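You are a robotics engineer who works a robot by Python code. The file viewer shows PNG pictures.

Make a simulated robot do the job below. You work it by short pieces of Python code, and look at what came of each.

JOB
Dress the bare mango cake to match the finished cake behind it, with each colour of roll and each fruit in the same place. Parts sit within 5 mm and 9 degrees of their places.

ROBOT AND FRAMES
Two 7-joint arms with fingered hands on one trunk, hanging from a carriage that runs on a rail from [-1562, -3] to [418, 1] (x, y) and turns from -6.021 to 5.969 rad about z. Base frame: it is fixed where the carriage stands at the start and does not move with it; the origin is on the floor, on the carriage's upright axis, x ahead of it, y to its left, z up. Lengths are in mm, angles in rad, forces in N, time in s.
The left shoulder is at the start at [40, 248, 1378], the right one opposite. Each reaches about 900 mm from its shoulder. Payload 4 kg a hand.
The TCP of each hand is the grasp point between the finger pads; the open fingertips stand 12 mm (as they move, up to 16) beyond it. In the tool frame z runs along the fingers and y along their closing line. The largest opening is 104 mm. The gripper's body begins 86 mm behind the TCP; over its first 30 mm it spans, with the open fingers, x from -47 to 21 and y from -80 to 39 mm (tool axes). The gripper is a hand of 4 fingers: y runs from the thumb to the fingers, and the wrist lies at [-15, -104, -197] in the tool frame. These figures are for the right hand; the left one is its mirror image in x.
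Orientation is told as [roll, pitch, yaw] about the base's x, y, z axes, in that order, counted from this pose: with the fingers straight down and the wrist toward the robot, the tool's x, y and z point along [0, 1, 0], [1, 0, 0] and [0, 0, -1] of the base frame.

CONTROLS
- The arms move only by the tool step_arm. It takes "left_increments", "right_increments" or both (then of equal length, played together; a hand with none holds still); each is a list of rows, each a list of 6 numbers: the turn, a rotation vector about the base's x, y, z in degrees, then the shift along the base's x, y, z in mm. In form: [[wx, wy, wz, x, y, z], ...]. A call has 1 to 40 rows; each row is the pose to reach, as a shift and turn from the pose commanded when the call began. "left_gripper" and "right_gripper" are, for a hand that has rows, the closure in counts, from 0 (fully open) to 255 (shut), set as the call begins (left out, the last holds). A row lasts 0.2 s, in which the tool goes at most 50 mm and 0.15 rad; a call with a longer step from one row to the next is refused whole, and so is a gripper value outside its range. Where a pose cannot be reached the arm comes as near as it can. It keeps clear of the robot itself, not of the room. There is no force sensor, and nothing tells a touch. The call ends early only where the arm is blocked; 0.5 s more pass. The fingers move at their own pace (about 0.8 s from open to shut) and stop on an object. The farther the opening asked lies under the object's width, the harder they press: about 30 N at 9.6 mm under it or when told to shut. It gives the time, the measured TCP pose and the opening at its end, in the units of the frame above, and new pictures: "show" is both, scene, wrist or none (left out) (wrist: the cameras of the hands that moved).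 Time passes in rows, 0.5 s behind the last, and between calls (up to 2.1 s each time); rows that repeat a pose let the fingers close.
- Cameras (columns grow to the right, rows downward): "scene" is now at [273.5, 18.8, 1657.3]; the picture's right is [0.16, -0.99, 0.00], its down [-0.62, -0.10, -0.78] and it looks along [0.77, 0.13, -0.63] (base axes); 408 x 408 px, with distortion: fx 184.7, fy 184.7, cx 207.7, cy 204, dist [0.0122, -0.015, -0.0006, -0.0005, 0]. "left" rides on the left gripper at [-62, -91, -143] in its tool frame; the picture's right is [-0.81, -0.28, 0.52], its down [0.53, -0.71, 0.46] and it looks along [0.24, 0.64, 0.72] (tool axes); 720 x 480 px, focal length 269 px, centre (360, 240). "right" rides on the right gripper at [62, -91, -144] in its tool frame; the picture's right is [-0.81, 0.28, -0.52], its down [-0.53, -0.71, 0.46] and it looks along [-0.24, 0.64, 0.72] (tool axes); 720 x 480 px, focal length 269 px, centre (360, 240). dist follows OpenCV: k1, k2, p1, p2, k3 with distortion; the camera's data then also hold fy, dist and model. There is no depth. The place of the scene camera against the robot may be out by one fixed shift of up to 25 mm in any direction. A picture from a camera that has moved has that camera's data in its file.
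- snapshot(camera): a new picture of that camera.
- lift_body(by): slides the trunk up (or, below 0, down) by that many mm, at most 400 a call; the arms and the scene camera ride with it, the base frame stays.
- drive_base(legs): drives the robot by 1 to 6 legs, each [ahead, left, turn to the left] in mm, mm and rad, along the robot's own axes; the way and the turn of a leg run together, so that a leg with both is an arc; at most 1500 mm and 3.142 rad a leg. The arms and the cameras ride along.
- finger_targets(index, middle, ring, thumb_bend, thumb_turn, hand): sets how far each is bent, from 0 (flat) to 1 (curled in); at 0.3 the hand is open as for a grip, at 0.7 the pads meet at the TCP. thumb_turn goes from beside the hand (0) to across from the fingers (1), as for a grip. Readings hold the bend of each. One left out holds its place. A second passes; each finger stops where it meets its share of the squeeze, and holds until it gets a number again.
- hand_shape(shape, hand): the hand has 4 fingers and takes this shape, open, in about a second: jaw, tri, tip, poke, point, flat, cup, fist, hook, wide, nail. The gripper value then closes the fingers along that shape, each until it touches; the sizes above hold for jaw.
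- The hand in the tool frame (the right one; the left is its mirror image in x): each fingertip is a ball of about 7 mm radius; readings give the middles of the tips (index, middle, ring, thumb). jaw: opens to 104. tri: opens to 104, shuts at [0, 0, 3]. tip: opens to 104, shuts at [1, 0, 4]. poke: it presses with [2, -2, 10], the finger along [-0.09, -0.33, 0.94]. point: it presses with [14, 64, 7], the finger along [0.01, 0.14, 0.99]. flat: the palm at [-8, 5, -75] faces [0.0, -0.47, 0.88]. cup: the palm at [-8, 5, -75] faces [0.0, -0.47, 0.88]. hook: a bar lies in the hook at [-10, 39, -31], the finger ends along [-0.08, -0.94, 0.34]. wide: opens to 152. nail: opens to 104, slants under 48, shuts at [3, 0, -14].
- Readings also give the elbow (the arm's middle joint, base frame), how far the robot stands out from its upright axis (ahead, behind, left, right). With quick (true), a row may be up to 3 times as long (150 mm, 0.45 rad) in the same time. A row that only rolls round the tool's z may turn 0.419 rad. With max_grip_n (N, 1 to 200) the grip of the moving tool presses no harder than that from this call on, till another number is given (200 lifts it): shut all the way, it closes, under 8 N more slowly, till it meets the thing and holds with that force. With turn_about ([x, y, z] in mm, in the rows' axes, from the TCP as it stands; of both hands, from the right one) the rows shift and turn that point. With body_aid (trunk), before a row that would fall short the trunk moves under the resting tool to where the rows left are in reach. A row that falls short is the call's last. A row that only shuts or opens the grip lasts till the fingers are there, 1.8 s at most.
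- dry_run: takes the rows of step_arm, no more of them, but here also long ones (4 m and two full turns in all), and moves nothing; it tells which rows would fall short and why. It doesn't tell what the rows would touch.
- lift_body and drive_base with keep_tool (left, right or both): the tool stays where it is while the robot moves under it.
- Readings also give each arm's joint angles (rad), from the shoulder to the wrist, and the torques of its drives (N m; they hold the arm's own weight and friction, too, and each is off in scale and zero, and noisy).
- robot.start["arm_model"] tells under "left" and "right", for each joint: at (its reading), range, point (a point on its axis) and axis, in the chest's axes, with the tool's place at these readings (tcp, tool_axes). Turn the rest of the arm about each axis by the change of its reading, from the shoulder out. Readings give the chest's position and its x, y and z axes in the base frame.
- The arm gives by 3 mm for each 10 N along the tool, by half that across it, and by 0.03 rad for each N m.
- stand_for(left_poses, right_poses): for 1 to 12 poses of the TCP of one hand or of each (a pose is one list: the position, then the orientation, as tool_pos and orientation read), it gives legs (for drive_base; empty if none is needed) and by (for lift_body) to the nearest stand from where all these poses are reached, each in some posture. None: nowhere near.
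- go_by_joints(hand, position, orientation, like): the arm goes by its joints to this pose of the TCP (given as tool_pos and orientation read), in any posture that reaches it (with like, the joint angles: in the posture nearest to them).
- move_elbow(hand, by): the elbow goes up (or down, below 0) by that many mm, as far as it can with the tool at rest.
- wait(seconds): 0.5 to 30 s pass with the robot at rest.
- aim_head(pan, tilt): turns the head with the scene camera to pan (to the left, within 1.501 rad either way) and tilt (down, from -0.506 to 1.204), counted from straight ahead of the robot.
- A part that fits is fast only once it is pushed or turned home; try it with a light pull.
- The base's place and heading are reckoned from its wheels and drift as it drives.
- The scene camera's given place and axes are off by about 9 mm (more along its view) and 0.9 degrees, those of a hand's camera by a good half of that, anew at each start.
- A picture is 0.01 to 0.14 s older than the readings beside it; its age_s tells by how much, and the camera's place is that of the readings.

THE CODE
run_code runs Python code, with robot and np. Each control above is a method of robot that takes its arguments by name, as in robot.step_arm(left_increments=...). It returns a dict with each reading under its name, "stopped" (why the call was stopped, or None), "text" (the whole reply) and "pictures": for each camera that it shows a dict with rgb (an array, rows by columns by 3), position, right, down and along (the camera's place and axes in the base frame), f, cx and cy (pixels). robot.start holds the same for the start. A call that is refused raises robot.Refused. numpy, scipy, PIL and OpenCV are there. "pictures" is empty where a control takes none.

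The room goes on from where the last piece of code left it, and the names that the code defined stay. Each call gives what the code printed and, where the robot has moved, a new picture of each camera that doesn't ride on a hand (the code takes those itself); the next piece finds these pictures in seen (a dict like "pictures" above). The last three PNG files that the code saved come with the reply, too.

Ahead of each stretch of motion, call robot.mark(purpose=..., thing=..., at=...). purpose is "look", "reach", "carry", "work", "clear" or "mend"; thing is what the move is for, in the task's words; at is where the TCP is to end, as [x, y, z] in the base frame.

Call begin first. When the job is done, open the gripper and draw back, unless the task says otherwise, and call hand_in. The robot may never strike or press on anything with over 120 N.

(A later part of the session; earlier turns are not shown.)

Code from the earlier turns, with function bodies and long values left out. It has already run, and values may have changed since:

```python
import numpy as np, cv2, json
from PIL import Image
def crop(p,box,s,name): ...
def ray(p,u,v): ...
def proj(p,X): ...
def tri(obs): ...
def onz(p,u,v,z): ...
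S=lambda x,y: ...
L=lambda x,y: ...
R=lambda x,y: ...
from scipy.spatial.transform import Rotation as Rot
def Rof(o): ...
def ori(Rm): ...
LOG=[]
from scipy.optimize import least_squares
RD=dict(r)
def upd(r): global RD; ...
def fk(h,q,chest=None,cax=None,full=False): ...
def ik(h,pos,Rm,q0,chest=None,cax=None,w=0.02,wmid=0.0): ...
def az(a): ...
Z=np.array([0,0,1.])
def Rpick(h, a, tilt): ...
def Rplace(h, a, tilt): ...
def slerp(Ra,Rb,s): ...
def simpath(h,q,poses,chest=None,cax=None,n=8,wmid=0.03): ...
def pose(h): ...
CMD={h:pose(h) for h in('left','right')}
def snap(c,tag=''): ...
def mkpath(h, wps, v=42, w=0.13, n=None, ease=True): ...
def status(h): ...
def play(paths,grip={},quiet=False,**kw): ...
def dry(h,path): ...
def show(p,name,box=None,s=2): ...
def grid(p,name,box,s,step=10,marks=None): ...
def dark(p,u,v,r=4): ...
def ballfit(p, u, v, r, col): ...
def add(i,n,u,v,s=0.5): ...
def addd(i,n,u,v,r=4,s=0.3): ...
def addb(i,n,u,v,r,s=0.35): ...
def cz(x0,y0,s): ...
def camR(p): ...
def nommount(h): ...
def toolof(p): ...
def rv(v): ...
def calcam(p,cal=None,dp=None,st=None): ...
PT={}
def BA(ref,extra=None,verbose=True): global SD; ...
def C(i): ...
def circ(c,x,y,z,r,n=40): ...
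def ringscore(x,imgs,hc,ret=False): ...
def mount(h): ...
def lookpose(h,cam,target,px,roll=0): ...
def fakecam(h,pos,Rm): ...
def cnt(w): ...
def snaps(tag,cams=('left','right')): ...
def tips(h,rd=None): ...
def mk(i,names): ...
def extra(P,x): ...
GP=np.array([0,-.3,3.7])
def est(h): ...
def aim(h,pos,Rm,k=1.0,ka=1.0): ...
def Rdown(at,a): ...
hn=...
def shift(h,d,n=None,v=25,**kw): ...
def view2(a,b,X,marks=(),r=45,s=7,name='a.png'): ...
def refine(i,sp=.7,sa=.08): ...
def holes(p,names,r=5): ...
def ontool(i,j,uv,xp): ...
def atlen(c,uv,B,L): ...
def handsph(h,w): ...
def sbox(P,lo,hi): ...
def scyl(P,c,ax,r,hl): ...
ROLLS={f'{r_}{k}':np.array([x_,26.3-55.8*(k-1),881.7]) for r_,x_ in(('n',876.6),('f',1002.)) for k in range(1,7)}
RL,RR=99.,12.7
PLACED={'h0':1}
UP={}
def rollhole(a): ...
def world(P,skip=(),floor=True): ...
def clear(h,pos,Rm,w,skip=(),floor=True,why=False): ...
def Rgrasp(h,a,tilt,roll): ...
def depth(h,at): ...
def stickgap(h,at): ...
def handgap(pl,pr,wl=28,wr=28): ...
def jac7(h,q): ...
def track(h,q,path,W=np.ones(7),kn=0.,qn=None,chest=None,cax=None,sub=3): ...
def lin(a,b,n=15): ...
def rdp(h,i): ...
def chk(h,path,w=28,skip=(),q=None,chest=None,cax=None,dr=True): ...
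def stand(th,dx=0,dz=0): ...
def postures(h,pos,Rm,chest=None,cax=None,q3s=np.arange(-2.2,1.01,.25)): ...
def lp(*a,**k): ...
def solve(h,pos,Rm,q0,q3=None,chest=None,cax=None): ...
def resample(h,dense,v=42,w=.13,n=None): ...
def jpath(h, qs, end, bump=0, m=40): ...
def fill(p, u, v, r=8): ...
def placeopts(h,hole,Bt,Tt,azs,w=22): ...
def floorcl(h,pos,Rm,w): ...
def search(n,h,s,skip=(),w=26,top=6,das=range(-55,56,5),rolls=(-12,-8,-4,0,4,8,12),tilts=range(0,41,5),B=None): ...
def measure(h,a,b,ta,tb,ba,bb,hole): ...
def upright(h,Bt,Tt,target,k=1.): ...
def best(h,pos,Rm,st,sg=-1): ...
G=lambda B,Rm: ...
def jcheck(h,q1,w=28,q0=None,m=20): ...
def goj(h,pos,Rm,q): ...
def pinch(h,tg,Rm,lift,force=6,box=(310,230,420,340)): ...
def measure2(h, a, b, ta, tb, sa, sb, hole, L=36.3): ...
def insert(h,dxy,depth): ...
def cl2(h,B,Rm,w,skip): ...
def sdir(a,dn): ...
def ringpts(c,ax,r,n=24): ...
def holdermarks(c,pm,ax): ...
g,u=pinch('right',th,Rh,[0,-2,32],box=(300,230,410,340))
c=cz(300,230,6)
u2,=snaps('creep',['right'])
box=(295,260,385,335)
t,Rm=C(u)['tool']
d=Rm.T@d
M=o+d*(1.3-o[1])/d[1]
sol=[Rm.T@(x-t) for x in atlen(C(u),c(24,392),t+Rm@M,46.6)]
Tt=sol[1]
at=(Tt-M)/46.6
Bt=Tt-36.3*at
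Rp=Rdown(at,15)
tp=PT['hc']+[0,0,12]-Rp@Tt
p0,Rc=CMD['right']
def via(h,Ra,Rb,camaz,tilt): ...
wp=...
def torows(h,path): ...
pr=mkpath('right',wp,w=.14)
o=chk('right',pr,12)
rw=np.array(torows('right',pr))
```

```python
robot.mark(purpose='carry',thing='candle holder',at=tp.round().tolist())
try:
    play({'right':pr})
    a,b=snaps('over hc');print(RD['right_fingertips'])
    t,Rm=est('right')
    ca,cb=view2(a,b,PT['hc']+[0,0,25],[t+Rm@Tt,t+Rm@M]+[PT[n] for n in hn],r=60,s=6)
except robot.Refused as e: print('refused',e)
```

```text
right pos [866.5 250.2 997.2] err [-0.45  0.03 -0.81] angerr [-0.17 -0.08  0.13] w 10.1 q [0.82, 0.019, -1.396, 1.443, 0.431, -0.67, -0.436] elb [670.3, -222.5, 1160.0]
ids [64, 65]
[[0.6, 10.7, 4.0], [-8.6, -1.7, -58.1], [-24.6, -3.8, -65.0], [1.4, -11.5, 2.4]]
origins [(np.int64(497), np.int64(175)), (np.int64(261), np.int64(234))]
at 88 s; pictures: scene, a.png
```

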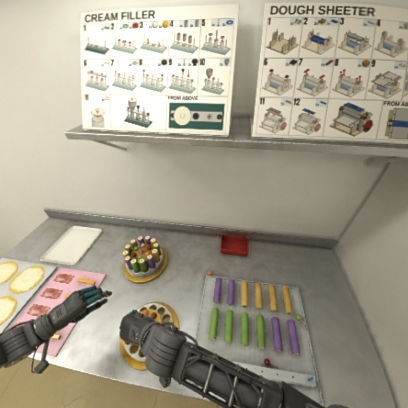

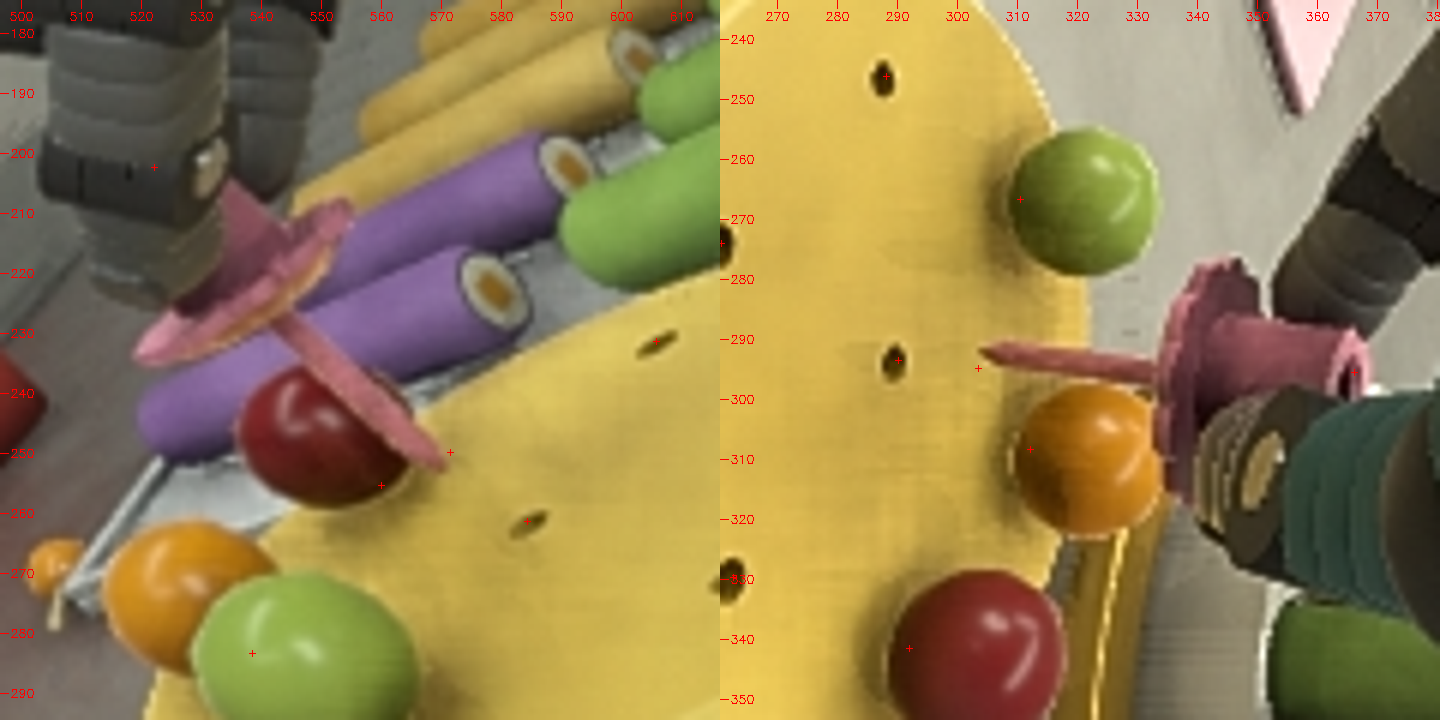

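```python
holes(a,['hc','h120','h180','h240'],6);holes(b,['hc','h240','h120','h180'],6);refine(a);refine(b)
Bt,Tt=measure2('right',a,b,ca(447,471),cb(979,351),ca(282,321),cb(1153,367),PT['hc']);print(Bt,Tt)
play({'right':mkpath('right',[upright('right',Bt,Tt,PT['hc']+[0,0,3.5],1)],n=2)})
a,b=snaps('at hc');holes(a,['h120','h180','h240'],6);holes(b,['h120','h240','h180'],6);refine(a);refine(b)
t,Rm=est('right');print(t+Rm@Tt-PT['hc'])
ca,cb=view2(a,b,PT['hc']+[0,0,14],[t+Rm@Tt,t+Rm@Bt]+[PT[n] for n in hn],r=40,s=8)
```

```text
refine 64 4 [-0.07  0.02  0.41 -0.01  0.01 -0.01] rms 0.33
refine 65 4 [-0.26  0.14  0.51  0.   -0.    0.01] rms 0.39
tip-hole [ 0.46  2.41 10.51] [0.1, 0.1] dir [-0.06  0.04 -1.  ] lean 4.2
[2.33 1.21 9.27] [27.46 -0.01 35.44]
right pos [863.7 248.1 991. ] err [ 0.08 -1.24  0.08] angerr [-0.16 -0.17 -0.23] w 10.1 q [0.791, 0.01, -1.407, 1.45, 0.312, -0.698, -0.414] elb [665.0, -220.2, 1152.0]
ids [66, 67]
refine 66 3 [-0.21 -0.32  0.22 -0.01  0.01 -0.01] rms 0.14
refine 67 3 [ 0.05  0.14  0.17  0.01 -0.    0.01] rms 0.38
[ 0.35 -0.78  4.17]
origins [(np.int64(528), np.int64(207)), (np.int64(276), np.int64(252))]
at 89 s; pictures: scene, a.png
```

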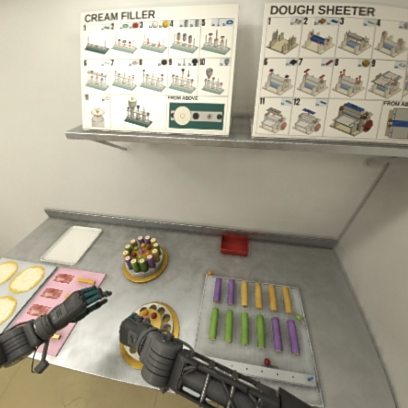

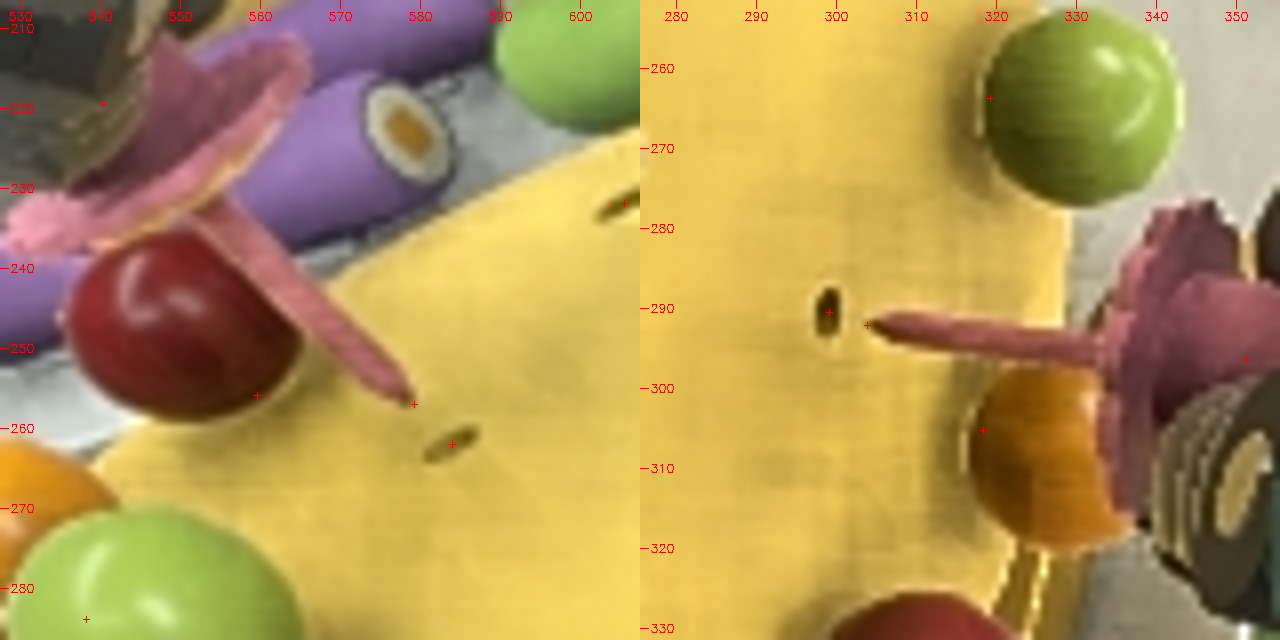

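```python
robot.mark(purpose='work',thing='candle holder into the middle hole',at=(t+[0,0,-29]).round().tolist())
insert('right',[-.35,.8],29.5)
a,b=snaps('in hc');t,Rm=est('right');print(t+Rm@Tt-PT['hc'],RD['right_width'])
view2(a,b,PT['hc']+[0,0,10],[t+Rm@Bt],r=40,s=8,name='b.png')
```

```text
right pos [863.9 249.3 961.5] err [ 0.63 -0.84  0.08] angerr [-0.01 -0.03 -0.34] w 10.1 q [0.754, -0.005, -1.421, 1.379, 0.276, -0.632, -0.412] elb [656.0, -212.0, 1144.9]
ids [68, 69]
[  0.23   0.49 -25.51] 10.1
origins [(np.int64(533), np.int64(210)), (np.int64(309), np.int64(256))]
at 91 s; pictures: scene, b.png
```

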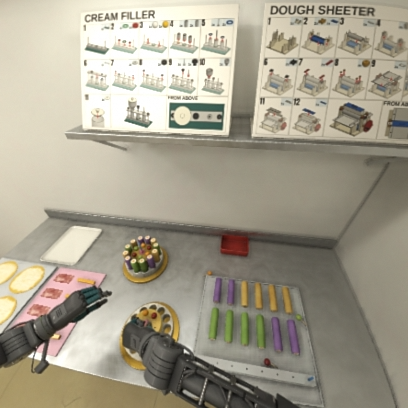

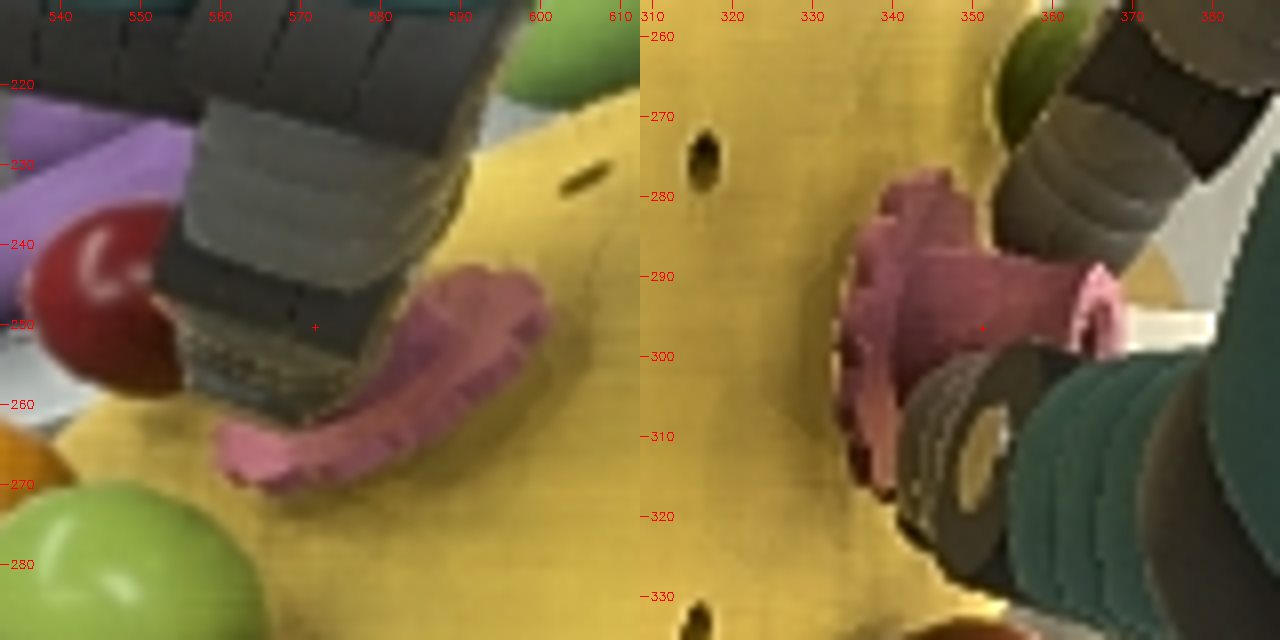

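```python
robot.mark(purpose='clear',thing='candle holder',at=(t+[-10,-8,52]).round().tolist())
play({'right':[CMD['right']]},grip={'right':cnt(21)},quiet=True)
p0,Rc=CMD['right']
play({'right':[(p0+[-1,0,7],Rc),(p0+[-4,-2,24],Rc),(p0+[-10,-8,52],Rc)]})
a,b=snaps('after hc');PLACED['hc']=1
holes(a,['h120','h180','h240'],6);holes(b,['h120','h240','h180'],6);refine(a);refine(b)
ca,cb=view2(a,b,PT['hc']+[0,0,10],[PT['hc']+[0,0,17.5]],r=40,s=8)
```

```text
right pos [ 853.   243.  1012.3] err [-0.27  0.86 -1.12] angerr [-0.19 -0.   -0.29] w 20.3 q [0.813, 0.044, -1.41, 1.546, 0.318, -0.763, -0.38] elb [670.1, -232.5, 1155.3]
ids [70, 71]
refine 70 3 [-0.16 -0.17  0.26 -0.01  0.01 -0.  ] rms 0.21
refine 71 3 [ 0.32 -0.3   0.32 -0.   -0.01  0.01] rms 0.29
origins [(np.int64(533), np.int64(211)), (np.int64(255), np.int64(252))]
at 93 s; pictures: scene, a.png
```

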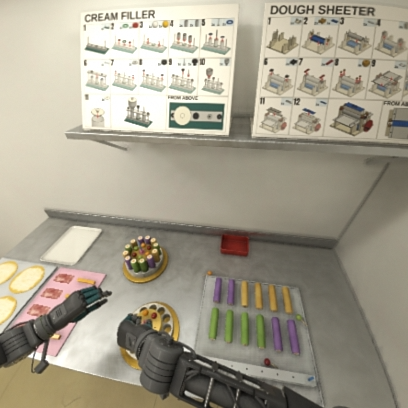

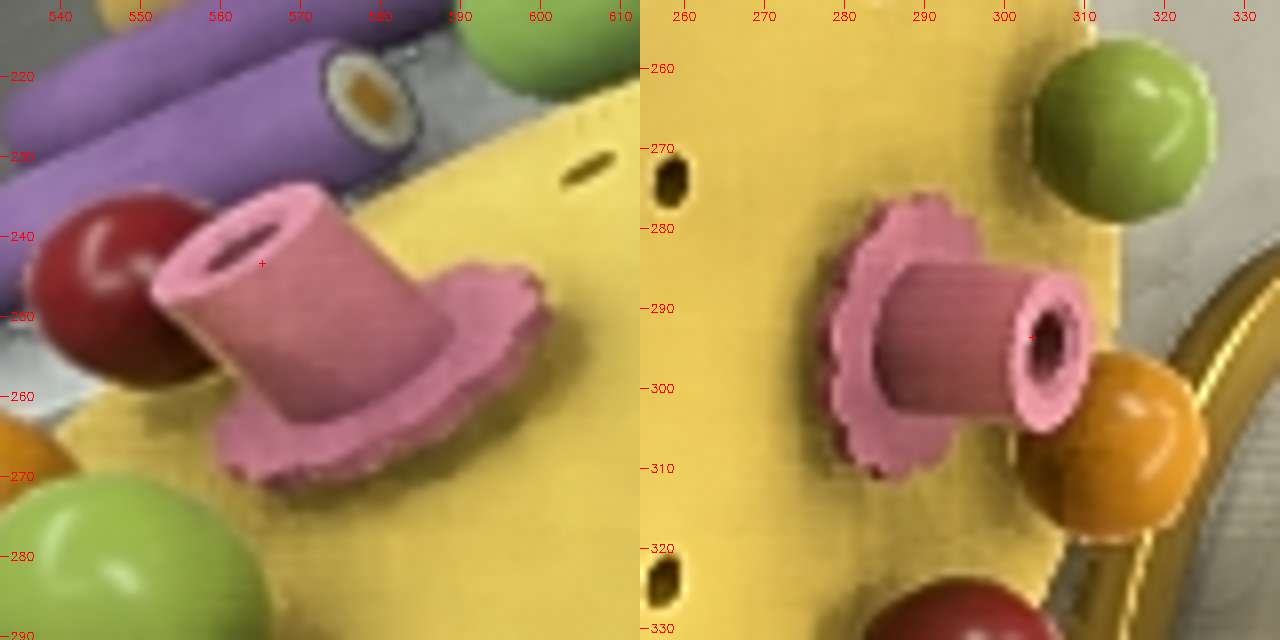

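```python
HM,e=tri([(C(a),*ca(242,244)),(C(b),*cb(1051,352))]);print('our mouth',HM-PT['hc'],e)
MC=np.array([1141.5,386.5,960.])
ims=[];MORG={}
for i in(8,32,46,29):
    u,v=proj(C(i),MC).astype(int);u=min(max(u,45),675);v=min(v,435);MORG[i]=cz(u-45,v-45,7);ims.append(grid(LOG[i],None,(u-45,v-45,u+45,v+45),7,10))
Image.fromarray(np.vstack([np.hstack(ims[:2]),np.hstack(ims[2:])])).save('a.png')
```

```text
our mouth [ 0.83 -0.87 19.53] [0.2, 0.2]
at 93 s; pictures: a.png
```

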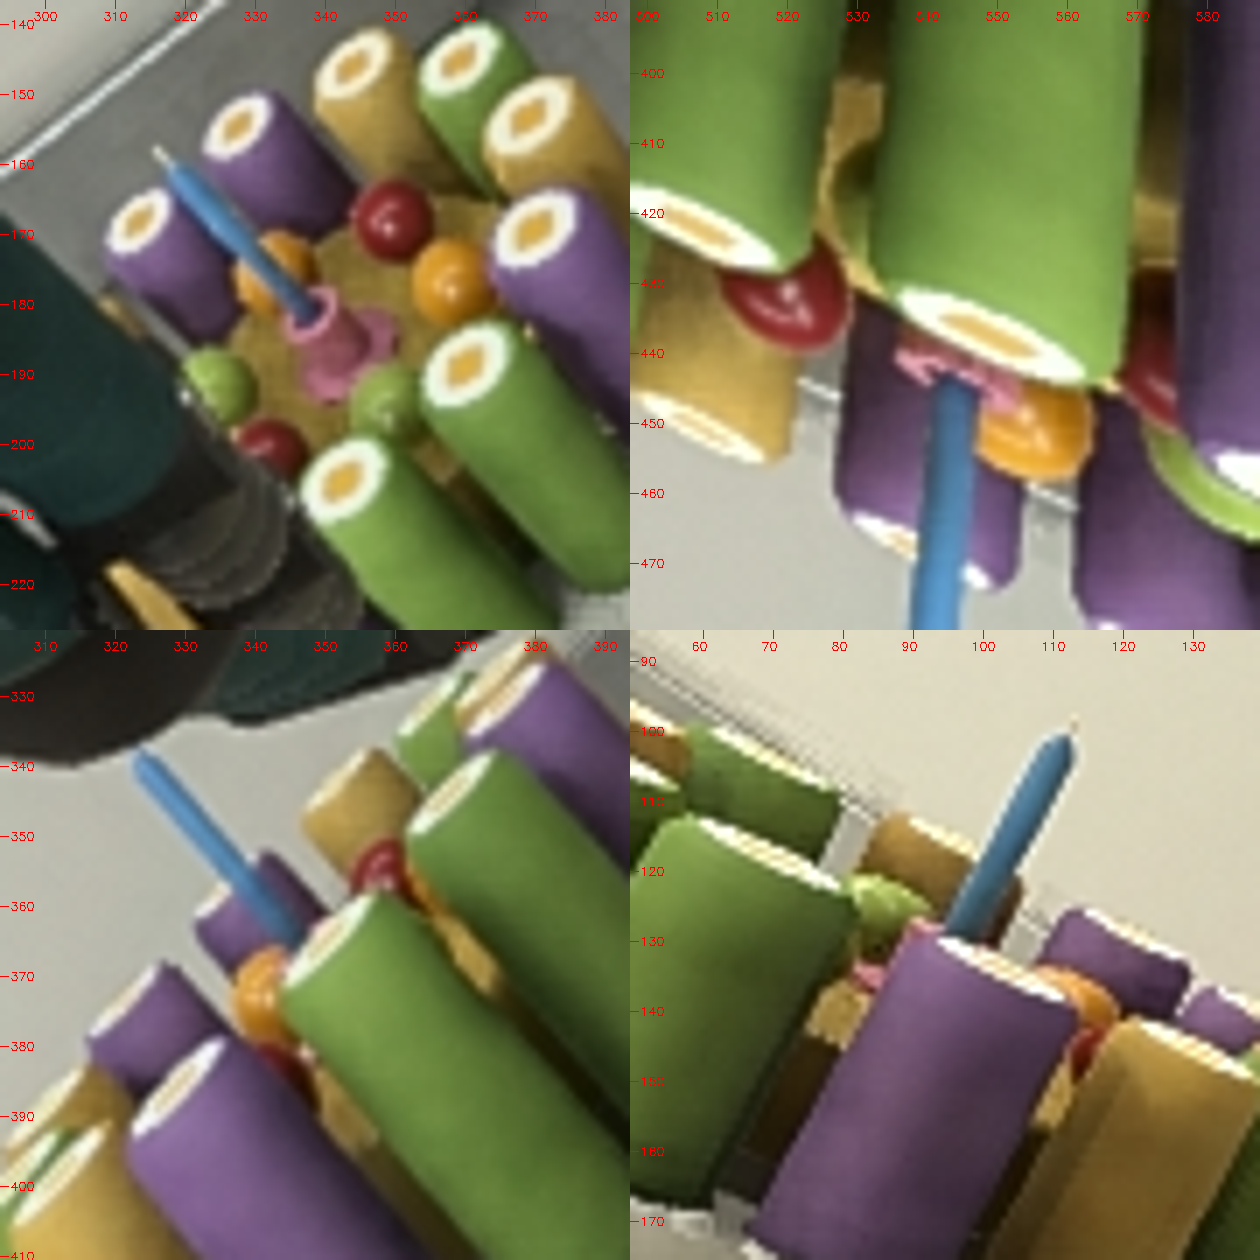

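```python
off={8:(0,0),32:(630,0),46:(0,630),29:(630,630)}
def mo(i,X,Y): return (C(i),*MORG[i](X-off[i][0],Y-off[i][1]))
for n,o in {'candle top':[mo(8,168,161),mo(46,137,751),mo(29,1067,735)],'mouth':[mo(8,309,313),mo(32,957,382)],'roll Gh':[mo(8,343,481),mo(32,991,335),mo(46,325,943)],'roll Gg':[mo(8,465,365),mo(32,704,228),mo(46,445,793),mo(29,768,853)],'roll Pf':[mo(8,535,229),mo(29,1003,970),mo(46,502,698)],'red':[mo(8,392,220),mo(32,785,290),mo(46,385,874)],'orange':[mo(8,274,273),mo(32,1032,425),mo(46,268,990)]}.items():
    X,e=tri(o);print(n,X,e,'above our top %.1f'%(X[2]-PT['hc'][2]))
```

```text
candle top [1143.59  387.74 1014.06] [1.3, 0.4, 1.0] above our top 71.7
mouth [1144.29  387.39  962.52] [0.0, 0.0] above our top 20.2
roll Gh [1079.01  390.77  972.04] [0.6, 0.3, 0.7] above our top 29.7
roll Gg [1084.83  357.58  972.74] [1.1, 0.3, 0.8, 0.9] above our top 30.4
roll Pf [1108.13  332.03  972.6 ] [0.9, 0.8, 1.0] above our top 30.2
red [1165.13  363.    955.32] [0.8, 0.4, 1.0] above our top 13.0
orange [1176.77  396.25  955.24] [1.5, 1.1, 0.4] above our top 12.9
at 93 s; pictures: none, as the robot has not moved
```

```python
PT['mouth']=HM.copy()
def camat(h,Rm):
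    c=Rm[:,0]*(1 if h=='right' else -1);a_=np.degrees(np.arctan2(c[1],c[0]));return a_,np.degrees(np.arcsin(c[2]))
def swing(h,A,B,turn=None,hi=None,m=16,rise=(.25,.25)):
    # flowing path from pose A to pose B: turn about the upright by 'turn' degrees, the rest blended in; arched to height hi
    (p0,Ra),(p1,Rb)=A,B;d=(camat(h,Rb)[0]-camat(h,Ra)[0]+180)%360-180
    if turn is not None: d+=360*round((turn-d)/360)
    Rb0=rv([0,0,-d])@Rb;out=[];sm=lambda x:np.sin(np.clip(x,0,1)*np.pi/2)
    for s in np.linspace(0,1,m+1)[1:]:
        u=s*s*(3-2*s)*.6+.4*s;p=p0+(p1-p0)*u
        if hi is not None: p[2]=min(p0[2]+(hi-p0[2])*sm(s/rise[0]),p1[2]+(hi-p1[2])*sm((1-s)/rise[1])) if hi>=max(p0[2],p1[2]) else p[2]
        out.append((p,rv([0,0,d*s])@slerp(Ra,Rb0,s)))
    return out
GD=10.
def rollgrasp(n,tilt): Rm=Rpick('right',0,tilt);return ROLLS[n]+[GD,0,0]-Rm@GP,Rm
for t_ in(15,20,25): print(t_,clear('right',*rollgrasp('n4',t_),36,('n4',),True,True),cl2('right',ROLLS['n4']+[GD,0,0],Rpick('right',0,t_),36,('n4',)))
def rollopts(hole,alpha,azs,st={}):
    for a_ in azs:
        Rp=Rplace('right',a_,alpha);base=rollhole(hole);base[2]=972.7-GD
        for dz in range(0,30):
            c_=clear('right',base+[0,0,dz]-Rp@GP,Rp,31,(),True,True)
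            if c_[0]>=2: break
        print(hole,'a',a_,'release above seat',dz,c_[1],best('right',base+[0,0,dz+25]-Rp@GP,Rp,st))
rollopts(98,70,(-15,0,15,30,45));rollopts(-52,70,(0,20,40))
```

```text
15 (3.0, 'n5', [1.0, 35.0, -10.0, 8.0]) (3.0, 'n5')
20 (2.9, 'n5', [1.0, 35.0, -10.0, 8.0]) (2.9, 'n5')
25 (2.7, 'n5', [1.0, 35.0, -10.0, 8.0]) (2.7, 'n5')
98 a -15 release above seat 0 ph60 None
98 a 0 release above seat 2 ph60 ([0.7, -0.3, -1.6, 1.1, -0.6, -0.8, 0.1], 0.13, [626.0, -129.0, 1145.0])
98 a 15 release above seat 5 ph60 ([0.8, -0.1, -1.6, 1.2, -0.5, -0.5, 0.0], 0.26, [650.0, -171.0, 1150.0])
98 a 30 release above seat 7 ph60 ([0.8, -0.1, -1.6, 1.3, -0.3, -0.2, -0.2], 0.34, [670.0, -197.0, 1163.0])
98 a 45 release above seat 7 ph60 ([0.7, -0.1, -1.3, 1.2, 1.7, -0.4, -2.4], 0.34, [644.0, -196.0, 1137.0])
-52 a 0 release above seat 7 ph300 ([0.8, 0.1, -1.6, 1.5, -0.5, -0.8, 0.1], 0.49, [664.0, -244.0, 1151.0])
-52 a 20 release above seat 6 ph300 ([0.6, 0.2, -1.3, 1.5, 0.0, -0.3, -0.7], 0.59, [626.0, -280.0, 1120.0])
-52 a 40 release above seat 2 ph300 ([0.5, 0.1, -1.0, 1.4, 1.5, -0.5, -2.5], 0.54, [607.0, -265.0, 1105.0])
at 93 s; pictures: none, as the robot has not moved
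```

```python
tg,Rg=rollgrasp('n4',20);pre=(tg+[0,0,28],Rg)
pr=mkpath('right',swing('right',CMD['right'],pre,turn=-195,hi=1015,rise=(.1,.45)),w=.14);o=chk('right',pr,33);print([(x[0][5].round(2),x[2][3][1].round()) for x in o[::3]],handgap([CMD['left']],pr))
robot.mark(purpose='reach',thing='green roll',at=tg.round().tolist())
if min(x[2][3][1] for x in o)>-400 and max(x[1] for x in o)<1:
    play({'right':pr},grip={'right':cnt(33)})
    b,=snaps('pre n4',['right'])
    def cylmarks(c,p0,ax,L=RL,r=RR): return [(*x,(255,0,0)) for k in(0,L) for x in proj(c,ringpts(p0+k*ax,ax,r,16))]
    X=np.array([1.,0,0])
    grid(b,'a.png',(140,130,460,420),4,20,cylmarks(C(b),ROLLS['n4'],X)+cylmarks(C(b),ROLLS['n5'],X)+cylmarks(C(b),ROLLS['n3'],X))
```

```text
right rows 27 min clear (17.0, 'n4', [0.0, -24.0, 3.0, 8.0]) at 26 forearm 142 ikerr 0.0 end q [ 0.12 -0.1  -0.48  1.6  -0.77 -1.74  2.04] elb [ 494. -201. 1062.] min elb y -231.0
    every row is in reach
[(np.float64(-0.81), np.float64(-228.0)), (np.float64(-1.1), np.float64(-207.0)), (np.float64(-1.34), np.float64(-199.0)), (np.float64(-1.52), np.float64(-202.0)), (np.float64(-1.66), np.float64(-213.0)), (np.float64(-1.76), np.float64(-224.0)), (np.float64(-1.79), np.float64(-231.0)), (np.float64(-1.77), np.float64(-228.0)), (np.float64(-1.75), np.float64(-212.0))] (96, 0)
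right pos [ 885.8 -141.1  913.3] err [-1.13  0.4   0.52] angerr [-0.    0.18  0.22] w 31.6 q [0.178, 0.002, -0.585, 1.597, -0.632, -1.812, 2.121] elb [514.4, -229.0, 1063.1]
ids [72]
at 99 s; pictures: scene, a.png
```

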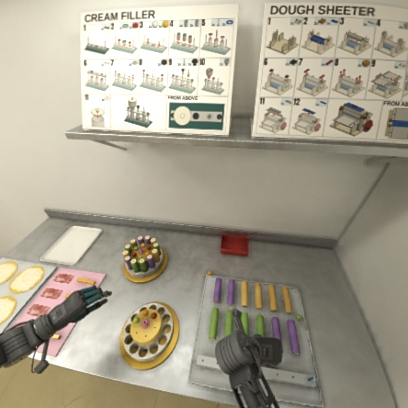

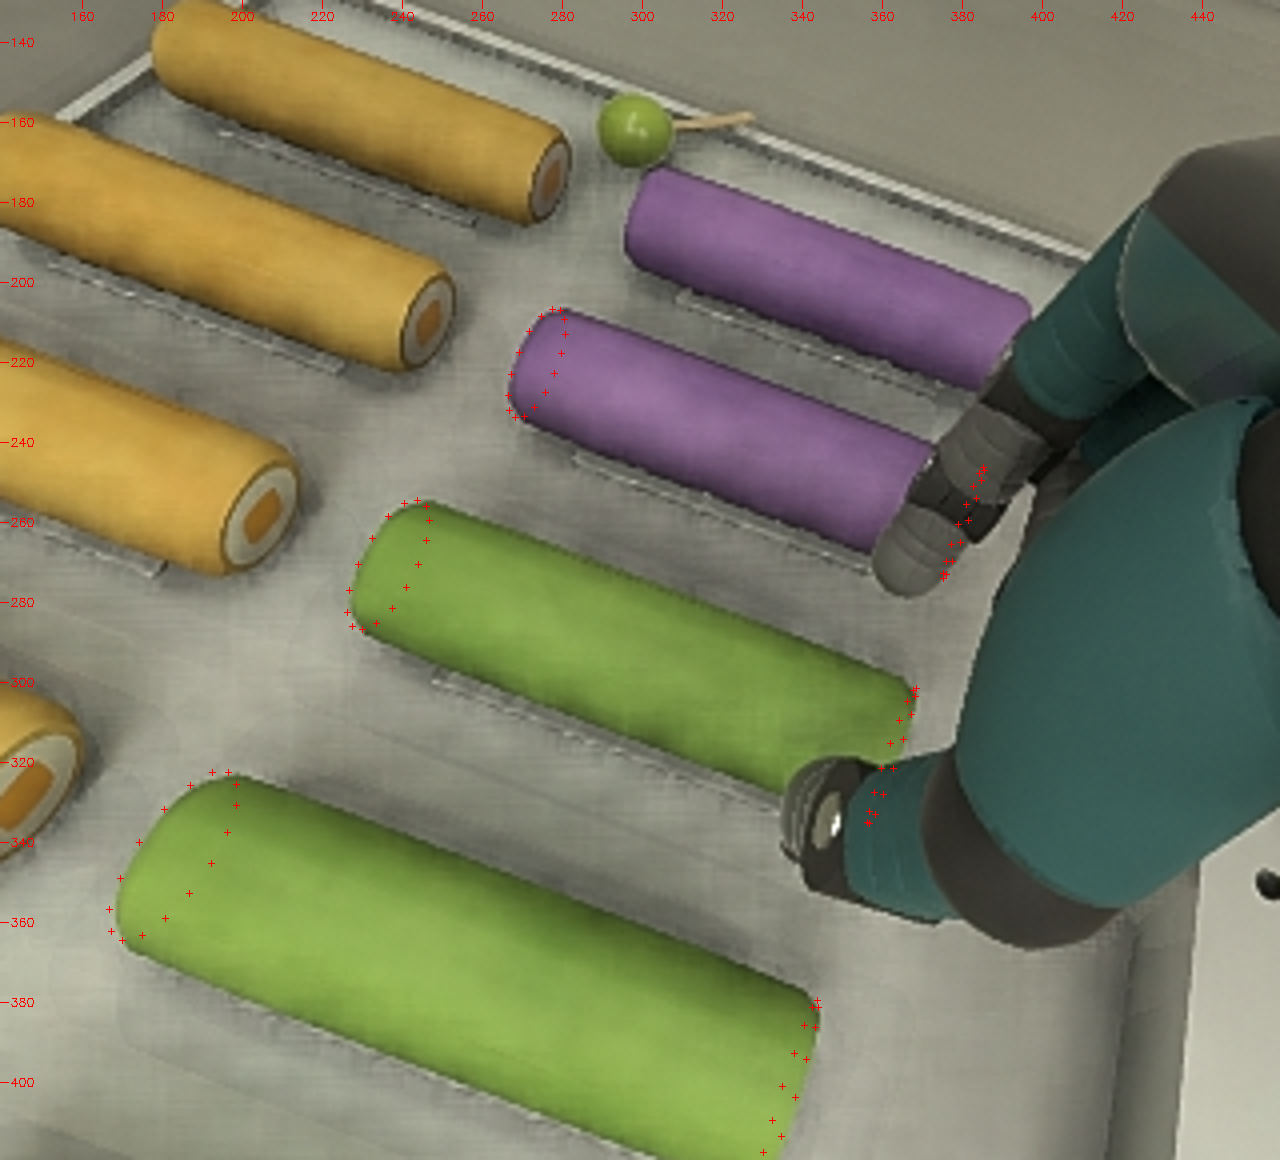

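```python
c=cz(140,130,4)
for n,xy in dict(f4=(261,517),f5=(429,321),f6=(551,179)).items(): add(72,n,*c(*xy),.4)
addb(72,'g2',*c(635,130),9.3);add(72,'g2t',*c(755,118));refine(72)
g,u=pinch('right',tg,Rg,[0,0,34],force=10,box=(250,220,380,340))
a,=snaps('lift n4',['left'])
t,Rm=est('right');ih0=Rg.T@(ROLLS['n4']-tg);ihx=Rg.T@X
grid(u,'a.png',(180,180,420,380),5,20,cylmarks(C(u),t+Rm@ih0,Rm@ihx))
```

```text
refine 72 5 [ 0.81 -0.26 -0.31  0.04 -0.   -0.  ] rms 1.23
right pos [ 887.6 -141.5  885.4] err [0.88 0.73 0.52] angerr [ 0.17 -0.12 -0.08] w 21.5 q [0.168, -0.003, -0.579, 1.525, -0.637, -1.745, 2.175] elb [509.9, -232.0, 1060.2]
[[0.4, 17.8, 3.9], [-9.3, -3.2, -51.1], [-25.2, -7.5, -60.2], [0.4, -19.7, 3.1]]
ids [73]
tcp-target [ 0.93 -0.28  0.76]
lifted width 21.2 [[0.4, 17.8, 3.9], [-8.6, -3.3, -59.2], [-24.9, -5.4, -66.8], [0.4, -19.7, 3.1]]
ids [74]
ids [75]
at 102 s; pictures: scene, a.png
```

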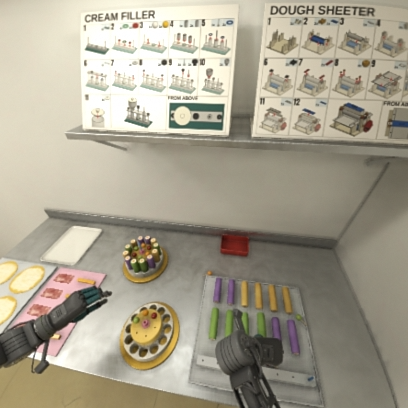

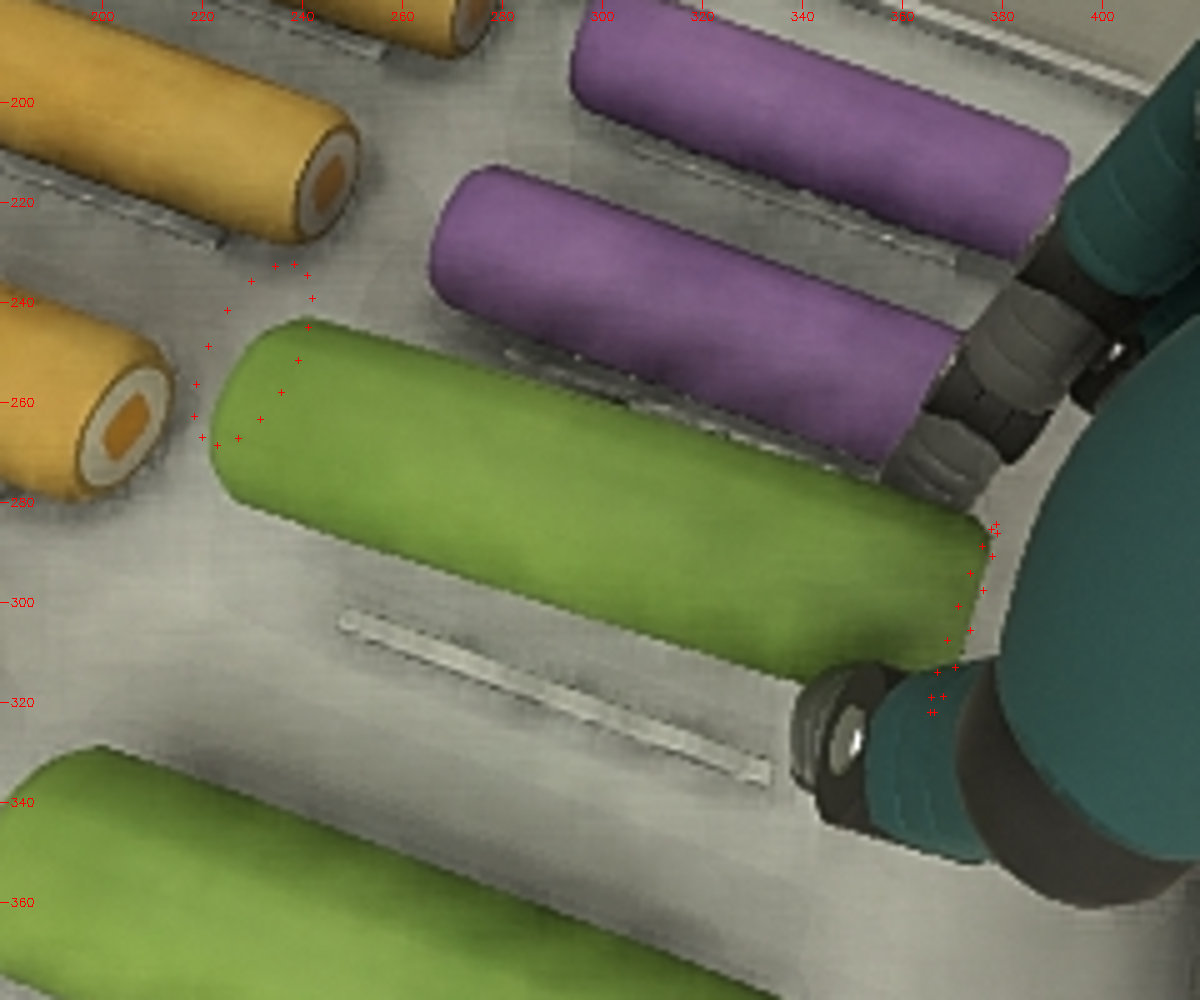

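```python
def feat(p):
    if 'feat' not in p:
        lab=cv2.cvtColor(p['rgb'].astype(np.float32)/255,cv2.COLOR_RGB2Lab);L_=lab[...,0]
        p['feat']=np.dstack([lab[...,1]/(L_+25)*75,lab[...,2]/(L_+25)*75,np.log(L_+8)*22]).astype(np.float32)
    return p['feat']
def samp(F,uv): 
    m=uv.reshape(-1,1,2).astype(np.float32) if uv.ndim!=3 else uv.astype(np.float32)
    return cv2.remap(F,m[...,0],m[...,1],cv2.INTER_LINEAR,borderMode=cv2.BORDER_REPLICATE)
def sil(c,top,ax,ss,r):
    # outline points of a cylinder and outward image normals
    v=c['position']-top;v=v-(v@ax)*ax;D=np.linalg.norm(v);v/=D;w=np.cross(ax,v);k=r/D;out=[]
    for sg in(-1,1):
        n=k*v+sg*np.sqrt(1-k*k)*w;P=top+ss[:,None]*ax+r*n;uv=proj(c,P);d=proj(c,P+ax)-uv;d/=np.linalg.norm(d,axis=1,keepdims=True)
        nn=np.c_[-d[:,1],d[:,0]];nn*=np.sign(((proj(c,P+n)-uv)*nn).sum(1))[:,None];out.append((uv,nn,P))
    return [np.vstack(x) for x in zip(*out)]
def occluded(c,P,spheres):
    d=P-c['position'];L_=np.linalg.norm(d,axis=1);d/=L_[:,None];S=spheres[:,:3]-c['position'];t=d@S.T;dist=np.sqrt(np.maximum((S**2).sum(1)[None]-t*t,0))
    m=((dist<spheres[:,3]+1.5)&(t<L_[:,None])&(t>25)).any(1)
    hc=PT['hc']
    for f_ in np.linspace(3,130,28):
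        Q=P-d*f_;r_=np.linalg.norm(Q[:,:2]-hc[:2],axis=1)
        m|=((r_<52)&(Q[:,2]<hc[2]+1))|((r_<88)&(Q[:,2]<hc[2]-37))
        for a_ in UP: m|=(np.linalg.norm(Q[:,:2]-rollhole(a_)[:2],axis=1)<RR+2)&(Q[:,2]<975)
        for n in PLACED: m|=np.linalg.norm(Q-PT[n]-[0,0,10],axis=1)<12
    return m
HUE={'G':(-22,40),'P':(32,-34),'Y':(6,48)}
def fitroll(h,pics,top_t,ax_t,col,search=True,draw='a.png',r=None,prior=(1.5,20)):
    r=RR if r is None else r;t,Rm=est(h);cams=[C(p) for p in pics];S=handsph(h,23);SP=np.c_[t+S[:,:3]@Rm.T,S[:,3]];SP=SP[S[:,2]>-120]
    ax0=Rm@ax_t;g0=t+Rm@top_t+GD*ax0;e1=Rm[:,1]-(Rm[:,1]@ax0)*ax0;e1/=np.linalg.norm(e1);e2=np.cross(e1,ax0)
    def geo(x):
        ax=rv(e1*x[2]+e2*x[3])@ax0;return g0+e1*x[0]+e2*x[1]-GD*ax,ax
    ss=np.arange(6,RL-3,2.5);x=np.zeros(4);hue=np.array(HUE[col],float);hue/=np.linalg.norm(hue)
    def good(F): 
        m=np.linalg.norm(F[...,:2],axis=-1);return ((F[...,:2]@hue)/(m+1e-6)>.9)&(m>12)
    if search:
        bs=-1
        for a1 in np.arange(-30,61,1.5):
            for a2 in(-4,-2,0,2,4):
                top,ax=geo([0,0,a1,a2]);sc=0
                for p,c in zip(pics,cams):
                    uv,nn,P=sil(c,top,ax,ss[::2],r);F=feat(p);i_=samp(F,uv-nn*2.5)[:,0];o_=samp(F,uv+nn*2.5)[:,0]
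                    sc+=(np.minimum(np.linalg.norm(i_-o_,axis=1),25)*good(i_)).sum()
                if sc>bs: bs,x=sc,np.array([0,0,a1,a2],float)
    for W in(5,3,2):
        top,ax=geo(x);E=[]
        for p,c in zip(pics,cams):
            uv,nn,P=sil(c,top,ax,ss,r);ok=~occluded(c,P,SP)&(uv[:,0]>6)&(uv[:,0]<713)&(uv[:,1]>6)&(uv[:,1]<473);tt=np.arange(-W-1,W+1.01,.25)
            pr_=samp(feat(p),uv[:,None]+tt[None,:,None]*nn[:,None]);g_=np.linalg.norm(pr_[:,8:]-pr_[:,:-8],axis=-1)*good(samp(feat(p),uv[:,None]+(tt[4:-4]-2)[None,:,None]*nn[:,None]))
            k=g_.argmax(1);ok&=(g_.max(1)>7)&(k>0)&(k<g_.shape[1]-1);pts=uv+tt[4:-4][k][:,None]*nn
            D=np.array([ray(c,*q)[1] for q in pts[ok]]).reshape(-1,3);E.append((c,D,pts[ok],np.linalg.norm(P[ok]-c['position'],axis=1),np.where(np.arange(len(uv))<len(ss),-1,1)[ok]))
        def f(x):
            top,ax=geo(x);res=[]
            for c,D,_,L_,sg in E:
                n=np.cross(D,ax);n/=np.linalg.norm(n,axis=1,keepdims=True);res.append((np.abs(n@(top-c['position']))-r-x[4])/.35)
            return np.r_[np.concatenate(res),x[0]/prior[0],x[1]/prior[0],x[2]/prior[1]/2,x[3]/4,x[4]/.3]
        s=least_squares(f,np.r_[x[:4],0],loss='cauchy',f_scale=1.5);x=s.x
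    top,ax=geo(x);inl=np.abs(s.fun[:-5])<2;J=s.jac[np.r_[inl,[True]*5]];cov=np.linalg.inv(J.T@J);sd=np.sqrt(np.diag(cov))
    print('fit',x,'sd',sd[:4],'inliers',int(inl.sum()),'of',[len(e[1]) for e in E],'lean %.1f'%np.degrees(np.arccos(-ax[2])))
    if draw:
        ims=[]
        for p,c,e in zip(pics,cams,E):
            u,v=proj(c,top+ax*RL*.55).astype(int);ims.append(grid(p,None,(u-95,v-95,u+95,v+95),3.6,20,[(*q,(0,0,255)) for q in e[2]]+cylmarks(c,top,ax)))
        Image.fromarray(np.hstack(ims)).save(draw)
    return Rm.T@(top-t),Rm.T@ax
topt,axt=fitroll('right',[u],ih0,ihx,'G');print(topt,axt)
```

```text
fit [-1.09  0.09 -6.55  0.22  0.87] sd [0.76 1.4  1.38 0.79] inliers 66 of [66] lean 83.7
[-8.92 -1.35 -0.85] [ 0.89 -0.    0.45]
at 102 s; pictures: a.png
```

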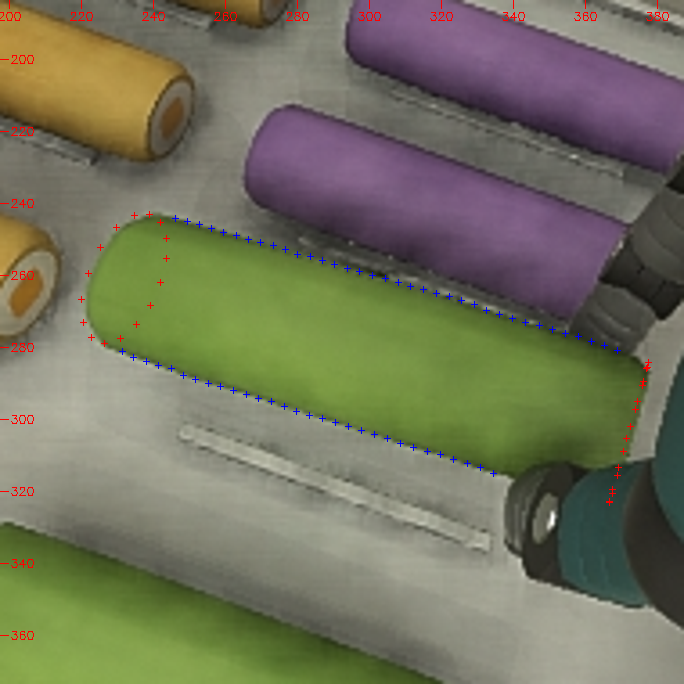

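```python
import re
RR=13.
src=None
def rollclear(path,topt,axt,skip=()):
    m=[]
    for p,Rm in path:
        P=p+(topt+np.linspace(13,RL-6,7)[:,None]*axt)@Rm.T;D=world(P,skip);k=min(D,key=lambda k:D[k].min());m.append((round(float(D[k].min()-RR),1),k))
    k=int(np.argmin([x[0] for x in m]));return m[k],k
def rollpose(hole,a_,topt,axt,zb,out=0):
    Rp=Rdown(axt,a_);top=rollhole(hole)+out*az(hole);top[2]=zb+RL;return top-Rp@topt,Rp
ROLLS.pop('n4')
hv=rollpose(98,5,topt,axt,957)
pr=mkpath('right',swing('right',CMD['right'],hv,turn=185,hi=1072,rise=(.45,.15)),w=.14);o=chk('right',pr,23);print([(x[0][5].round(2),x[2][3][1].round()) for x in o[::3]],handgap([CMD['left']],pr),rollclear(pr,topt,axt))
hang=[(p,rv([0,0,0])) for p,Rm in pr];print('if hanging',rollclear(hang[4:],Z*GD,-Z))
print(handgap([CMD['left']],[rollpose(98,5,topt,axt,880)]))
```

```text
right rows 27 min clear (34.0, 'n3', [0.0, -21.0, 8.0, 4.0]) at 0 forearm 156 ikerr 0.0 end q [ 0.89 -0.2  -1.6   1.34 -0.21 -0.83 -0.  ] elb [ 671. -151. 1181.] min elb y -247.0
    every row is in reach
[(np.float64(-1.84), np.float64(-236.0)), (np.float64(-1.93), np.float64(-247.0)), (np.float64(-1.99), np.float64(-220.0)), (np.float64(-2.0), np.float64(-190.0)), (np.float64(-1.93), np.float64(-162.0)), (np.float64(-1.78), np.float64(-134.0)), (np.float64(-1.59), np.float64(-116.0)), (np.float64(-1.34), np.float64(-116.0)), (np.float64(-1.0), np.float64(-138.0))] (27, 26) ((12.0, 'ph60'), 25)
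if hanging ((12.7, 'n3'), 0)
(47, 0)
at 102 s; pictures: scene
```

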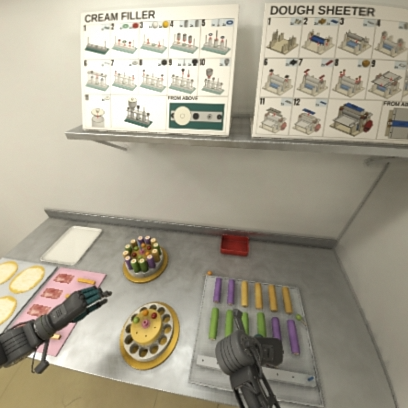

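```python
def twist(h,A,B,turn,hi=None,m=16,rise=(.25,.25),lead=1.):
    # flowing path: the fingers' direction swings the short way while the hand rolls about it by about 'turn' degrees
    (p0,Ra),(p1,Rb)=A,B;za,zb=Ra[:,2],Rb[:,2];ax=np.cross(za,zb);an=np.arctan2(np.linalg.norm(ax),za@zb);ax=ax/max(np.linalg.norm(ax),1e-9)*np.degrees(an)
    M=(rv(ax)@Ra).T@Rb;ph=np.degrees(np.arctan2(M[1,0],M[0,0]));ph+=360*round((turn-ph)/360);out=[];sm=lambda x:np.sin(np.clip(x,0,1)*np.pi/2)
    for s in np.linspace(0,1,m+1)[1:]:
        u=s*s*(3-2*s)*.6+.4*s;u=u**lead;p=p0+(p1-p0)*u
        if hi is not None: p[2]=min(p0[2]+(hi-p0[2])*sm(s/rise[0]),p1[2]+(hi-p1[2])*sm((1-s)/rise[1]))
        out.append((p,rv(ax*s)@Ra@rv([0,0,ph*s])))
    return out
OBSL2=(CMD['left'][0]+az(125)*55,CMD['left'][1]);pl=mkpath('left',[OBSL2])
pr=mkpath('right',twist('right',CMD['right'],hv,-180,hi=1072,rise=(.5,.15)),w=.14);o=chk('right',pr,23);print([(float(x[0][5].round(2)),int(x[2][3][1])) for x in o[::3]],handgap(pl,pr),rollclear(pr,topt,axt))
print('if hanging',rollclear([(p,np.eye(3)) for p,Rm in pr][5:],Z*GD,-Z))
fc=fakecam('left',*OBSL2);print(proj(fc,np.array([hv[0],hv[0]-[0,0,90],PT['hc'],rollhole(98)])))
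```

```text
right rows 26 min clear (33.3, 'n3', [0.0, -21.0, 8.0, 4.0]) at 0 forearm 153 ikerr 0.0 end q [ 1.05 -0.22 -1.76  1.34 -0.14 -0.86  0.2 ] elb [ 697. -146. 1221.] min elb y -291.0
    every row is in reach
[(-1.82, -238), (-1.77, -270), (-1.68, -288), (-1.56, -290), (-1.41, -278), (-1.24, -254), (-1.09, -223), (-0.96, -187), (-0.87, -152)] (51, 25) ((12.6, 'cake'), 25)
if hanging ((12.9, 'ph60'), 17)
[[443.06 184.79]
 [529.96 271.  ]
 [564.39 239.26]
 [581.3  325.15]]
at 102 s; pictures: scene
```

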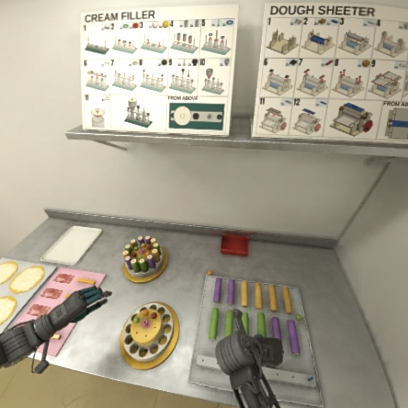

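```python
robot.mark(purpose='carry',thing='green roll',at=(hv[0]-[0,0,80]).round().tolist())
play({'right':pr,'left':pl})
a,b=snaps('over 98');print(RD['right_fingertips'])
show(a,'b.png',(380,100,720,400),3.5);show(b,'c.png',(100,130,460,440),3.5)
topt,axt=fitroll('right',[a,b],topt,axt,'G')
```

```text
right pos [ 856.5  318.4 1046.6] err [ 0.59  0.35 -1.05] angerr [-0.03 -0.21  0.05] w 21.1 q [0.918, -0.206, -1.627, 1.337, -0.202, -0.829, 0.03] elb [675.8, -150.3, 1187.4]
left pos [ 863.7  421.1 1040.5] err [ 1.48 -1.18  1.38] angerr [0.04 0.04 0.28] w 20.3 q [0.105, 1.508, -0.92, 1.634, 0.763, 0.915, 0.234] elb [451.5, 575.1, 1337.2]
ids [76, 77]
[[0.4, 17.8, 3.9], [-9.4, -2.6, -58.9], [-24.9, -3.3, -65.0], [-1.3, -21.1, 3.1]]
fit [ 1.17 -1.69  2.67  0.88  0.58] sd [0.1  0.13 0.15 0.12] inliers 129 of [64, 65] lean 2.6
at 108 s; pictures: scene, b.png, c.png, a.png
```

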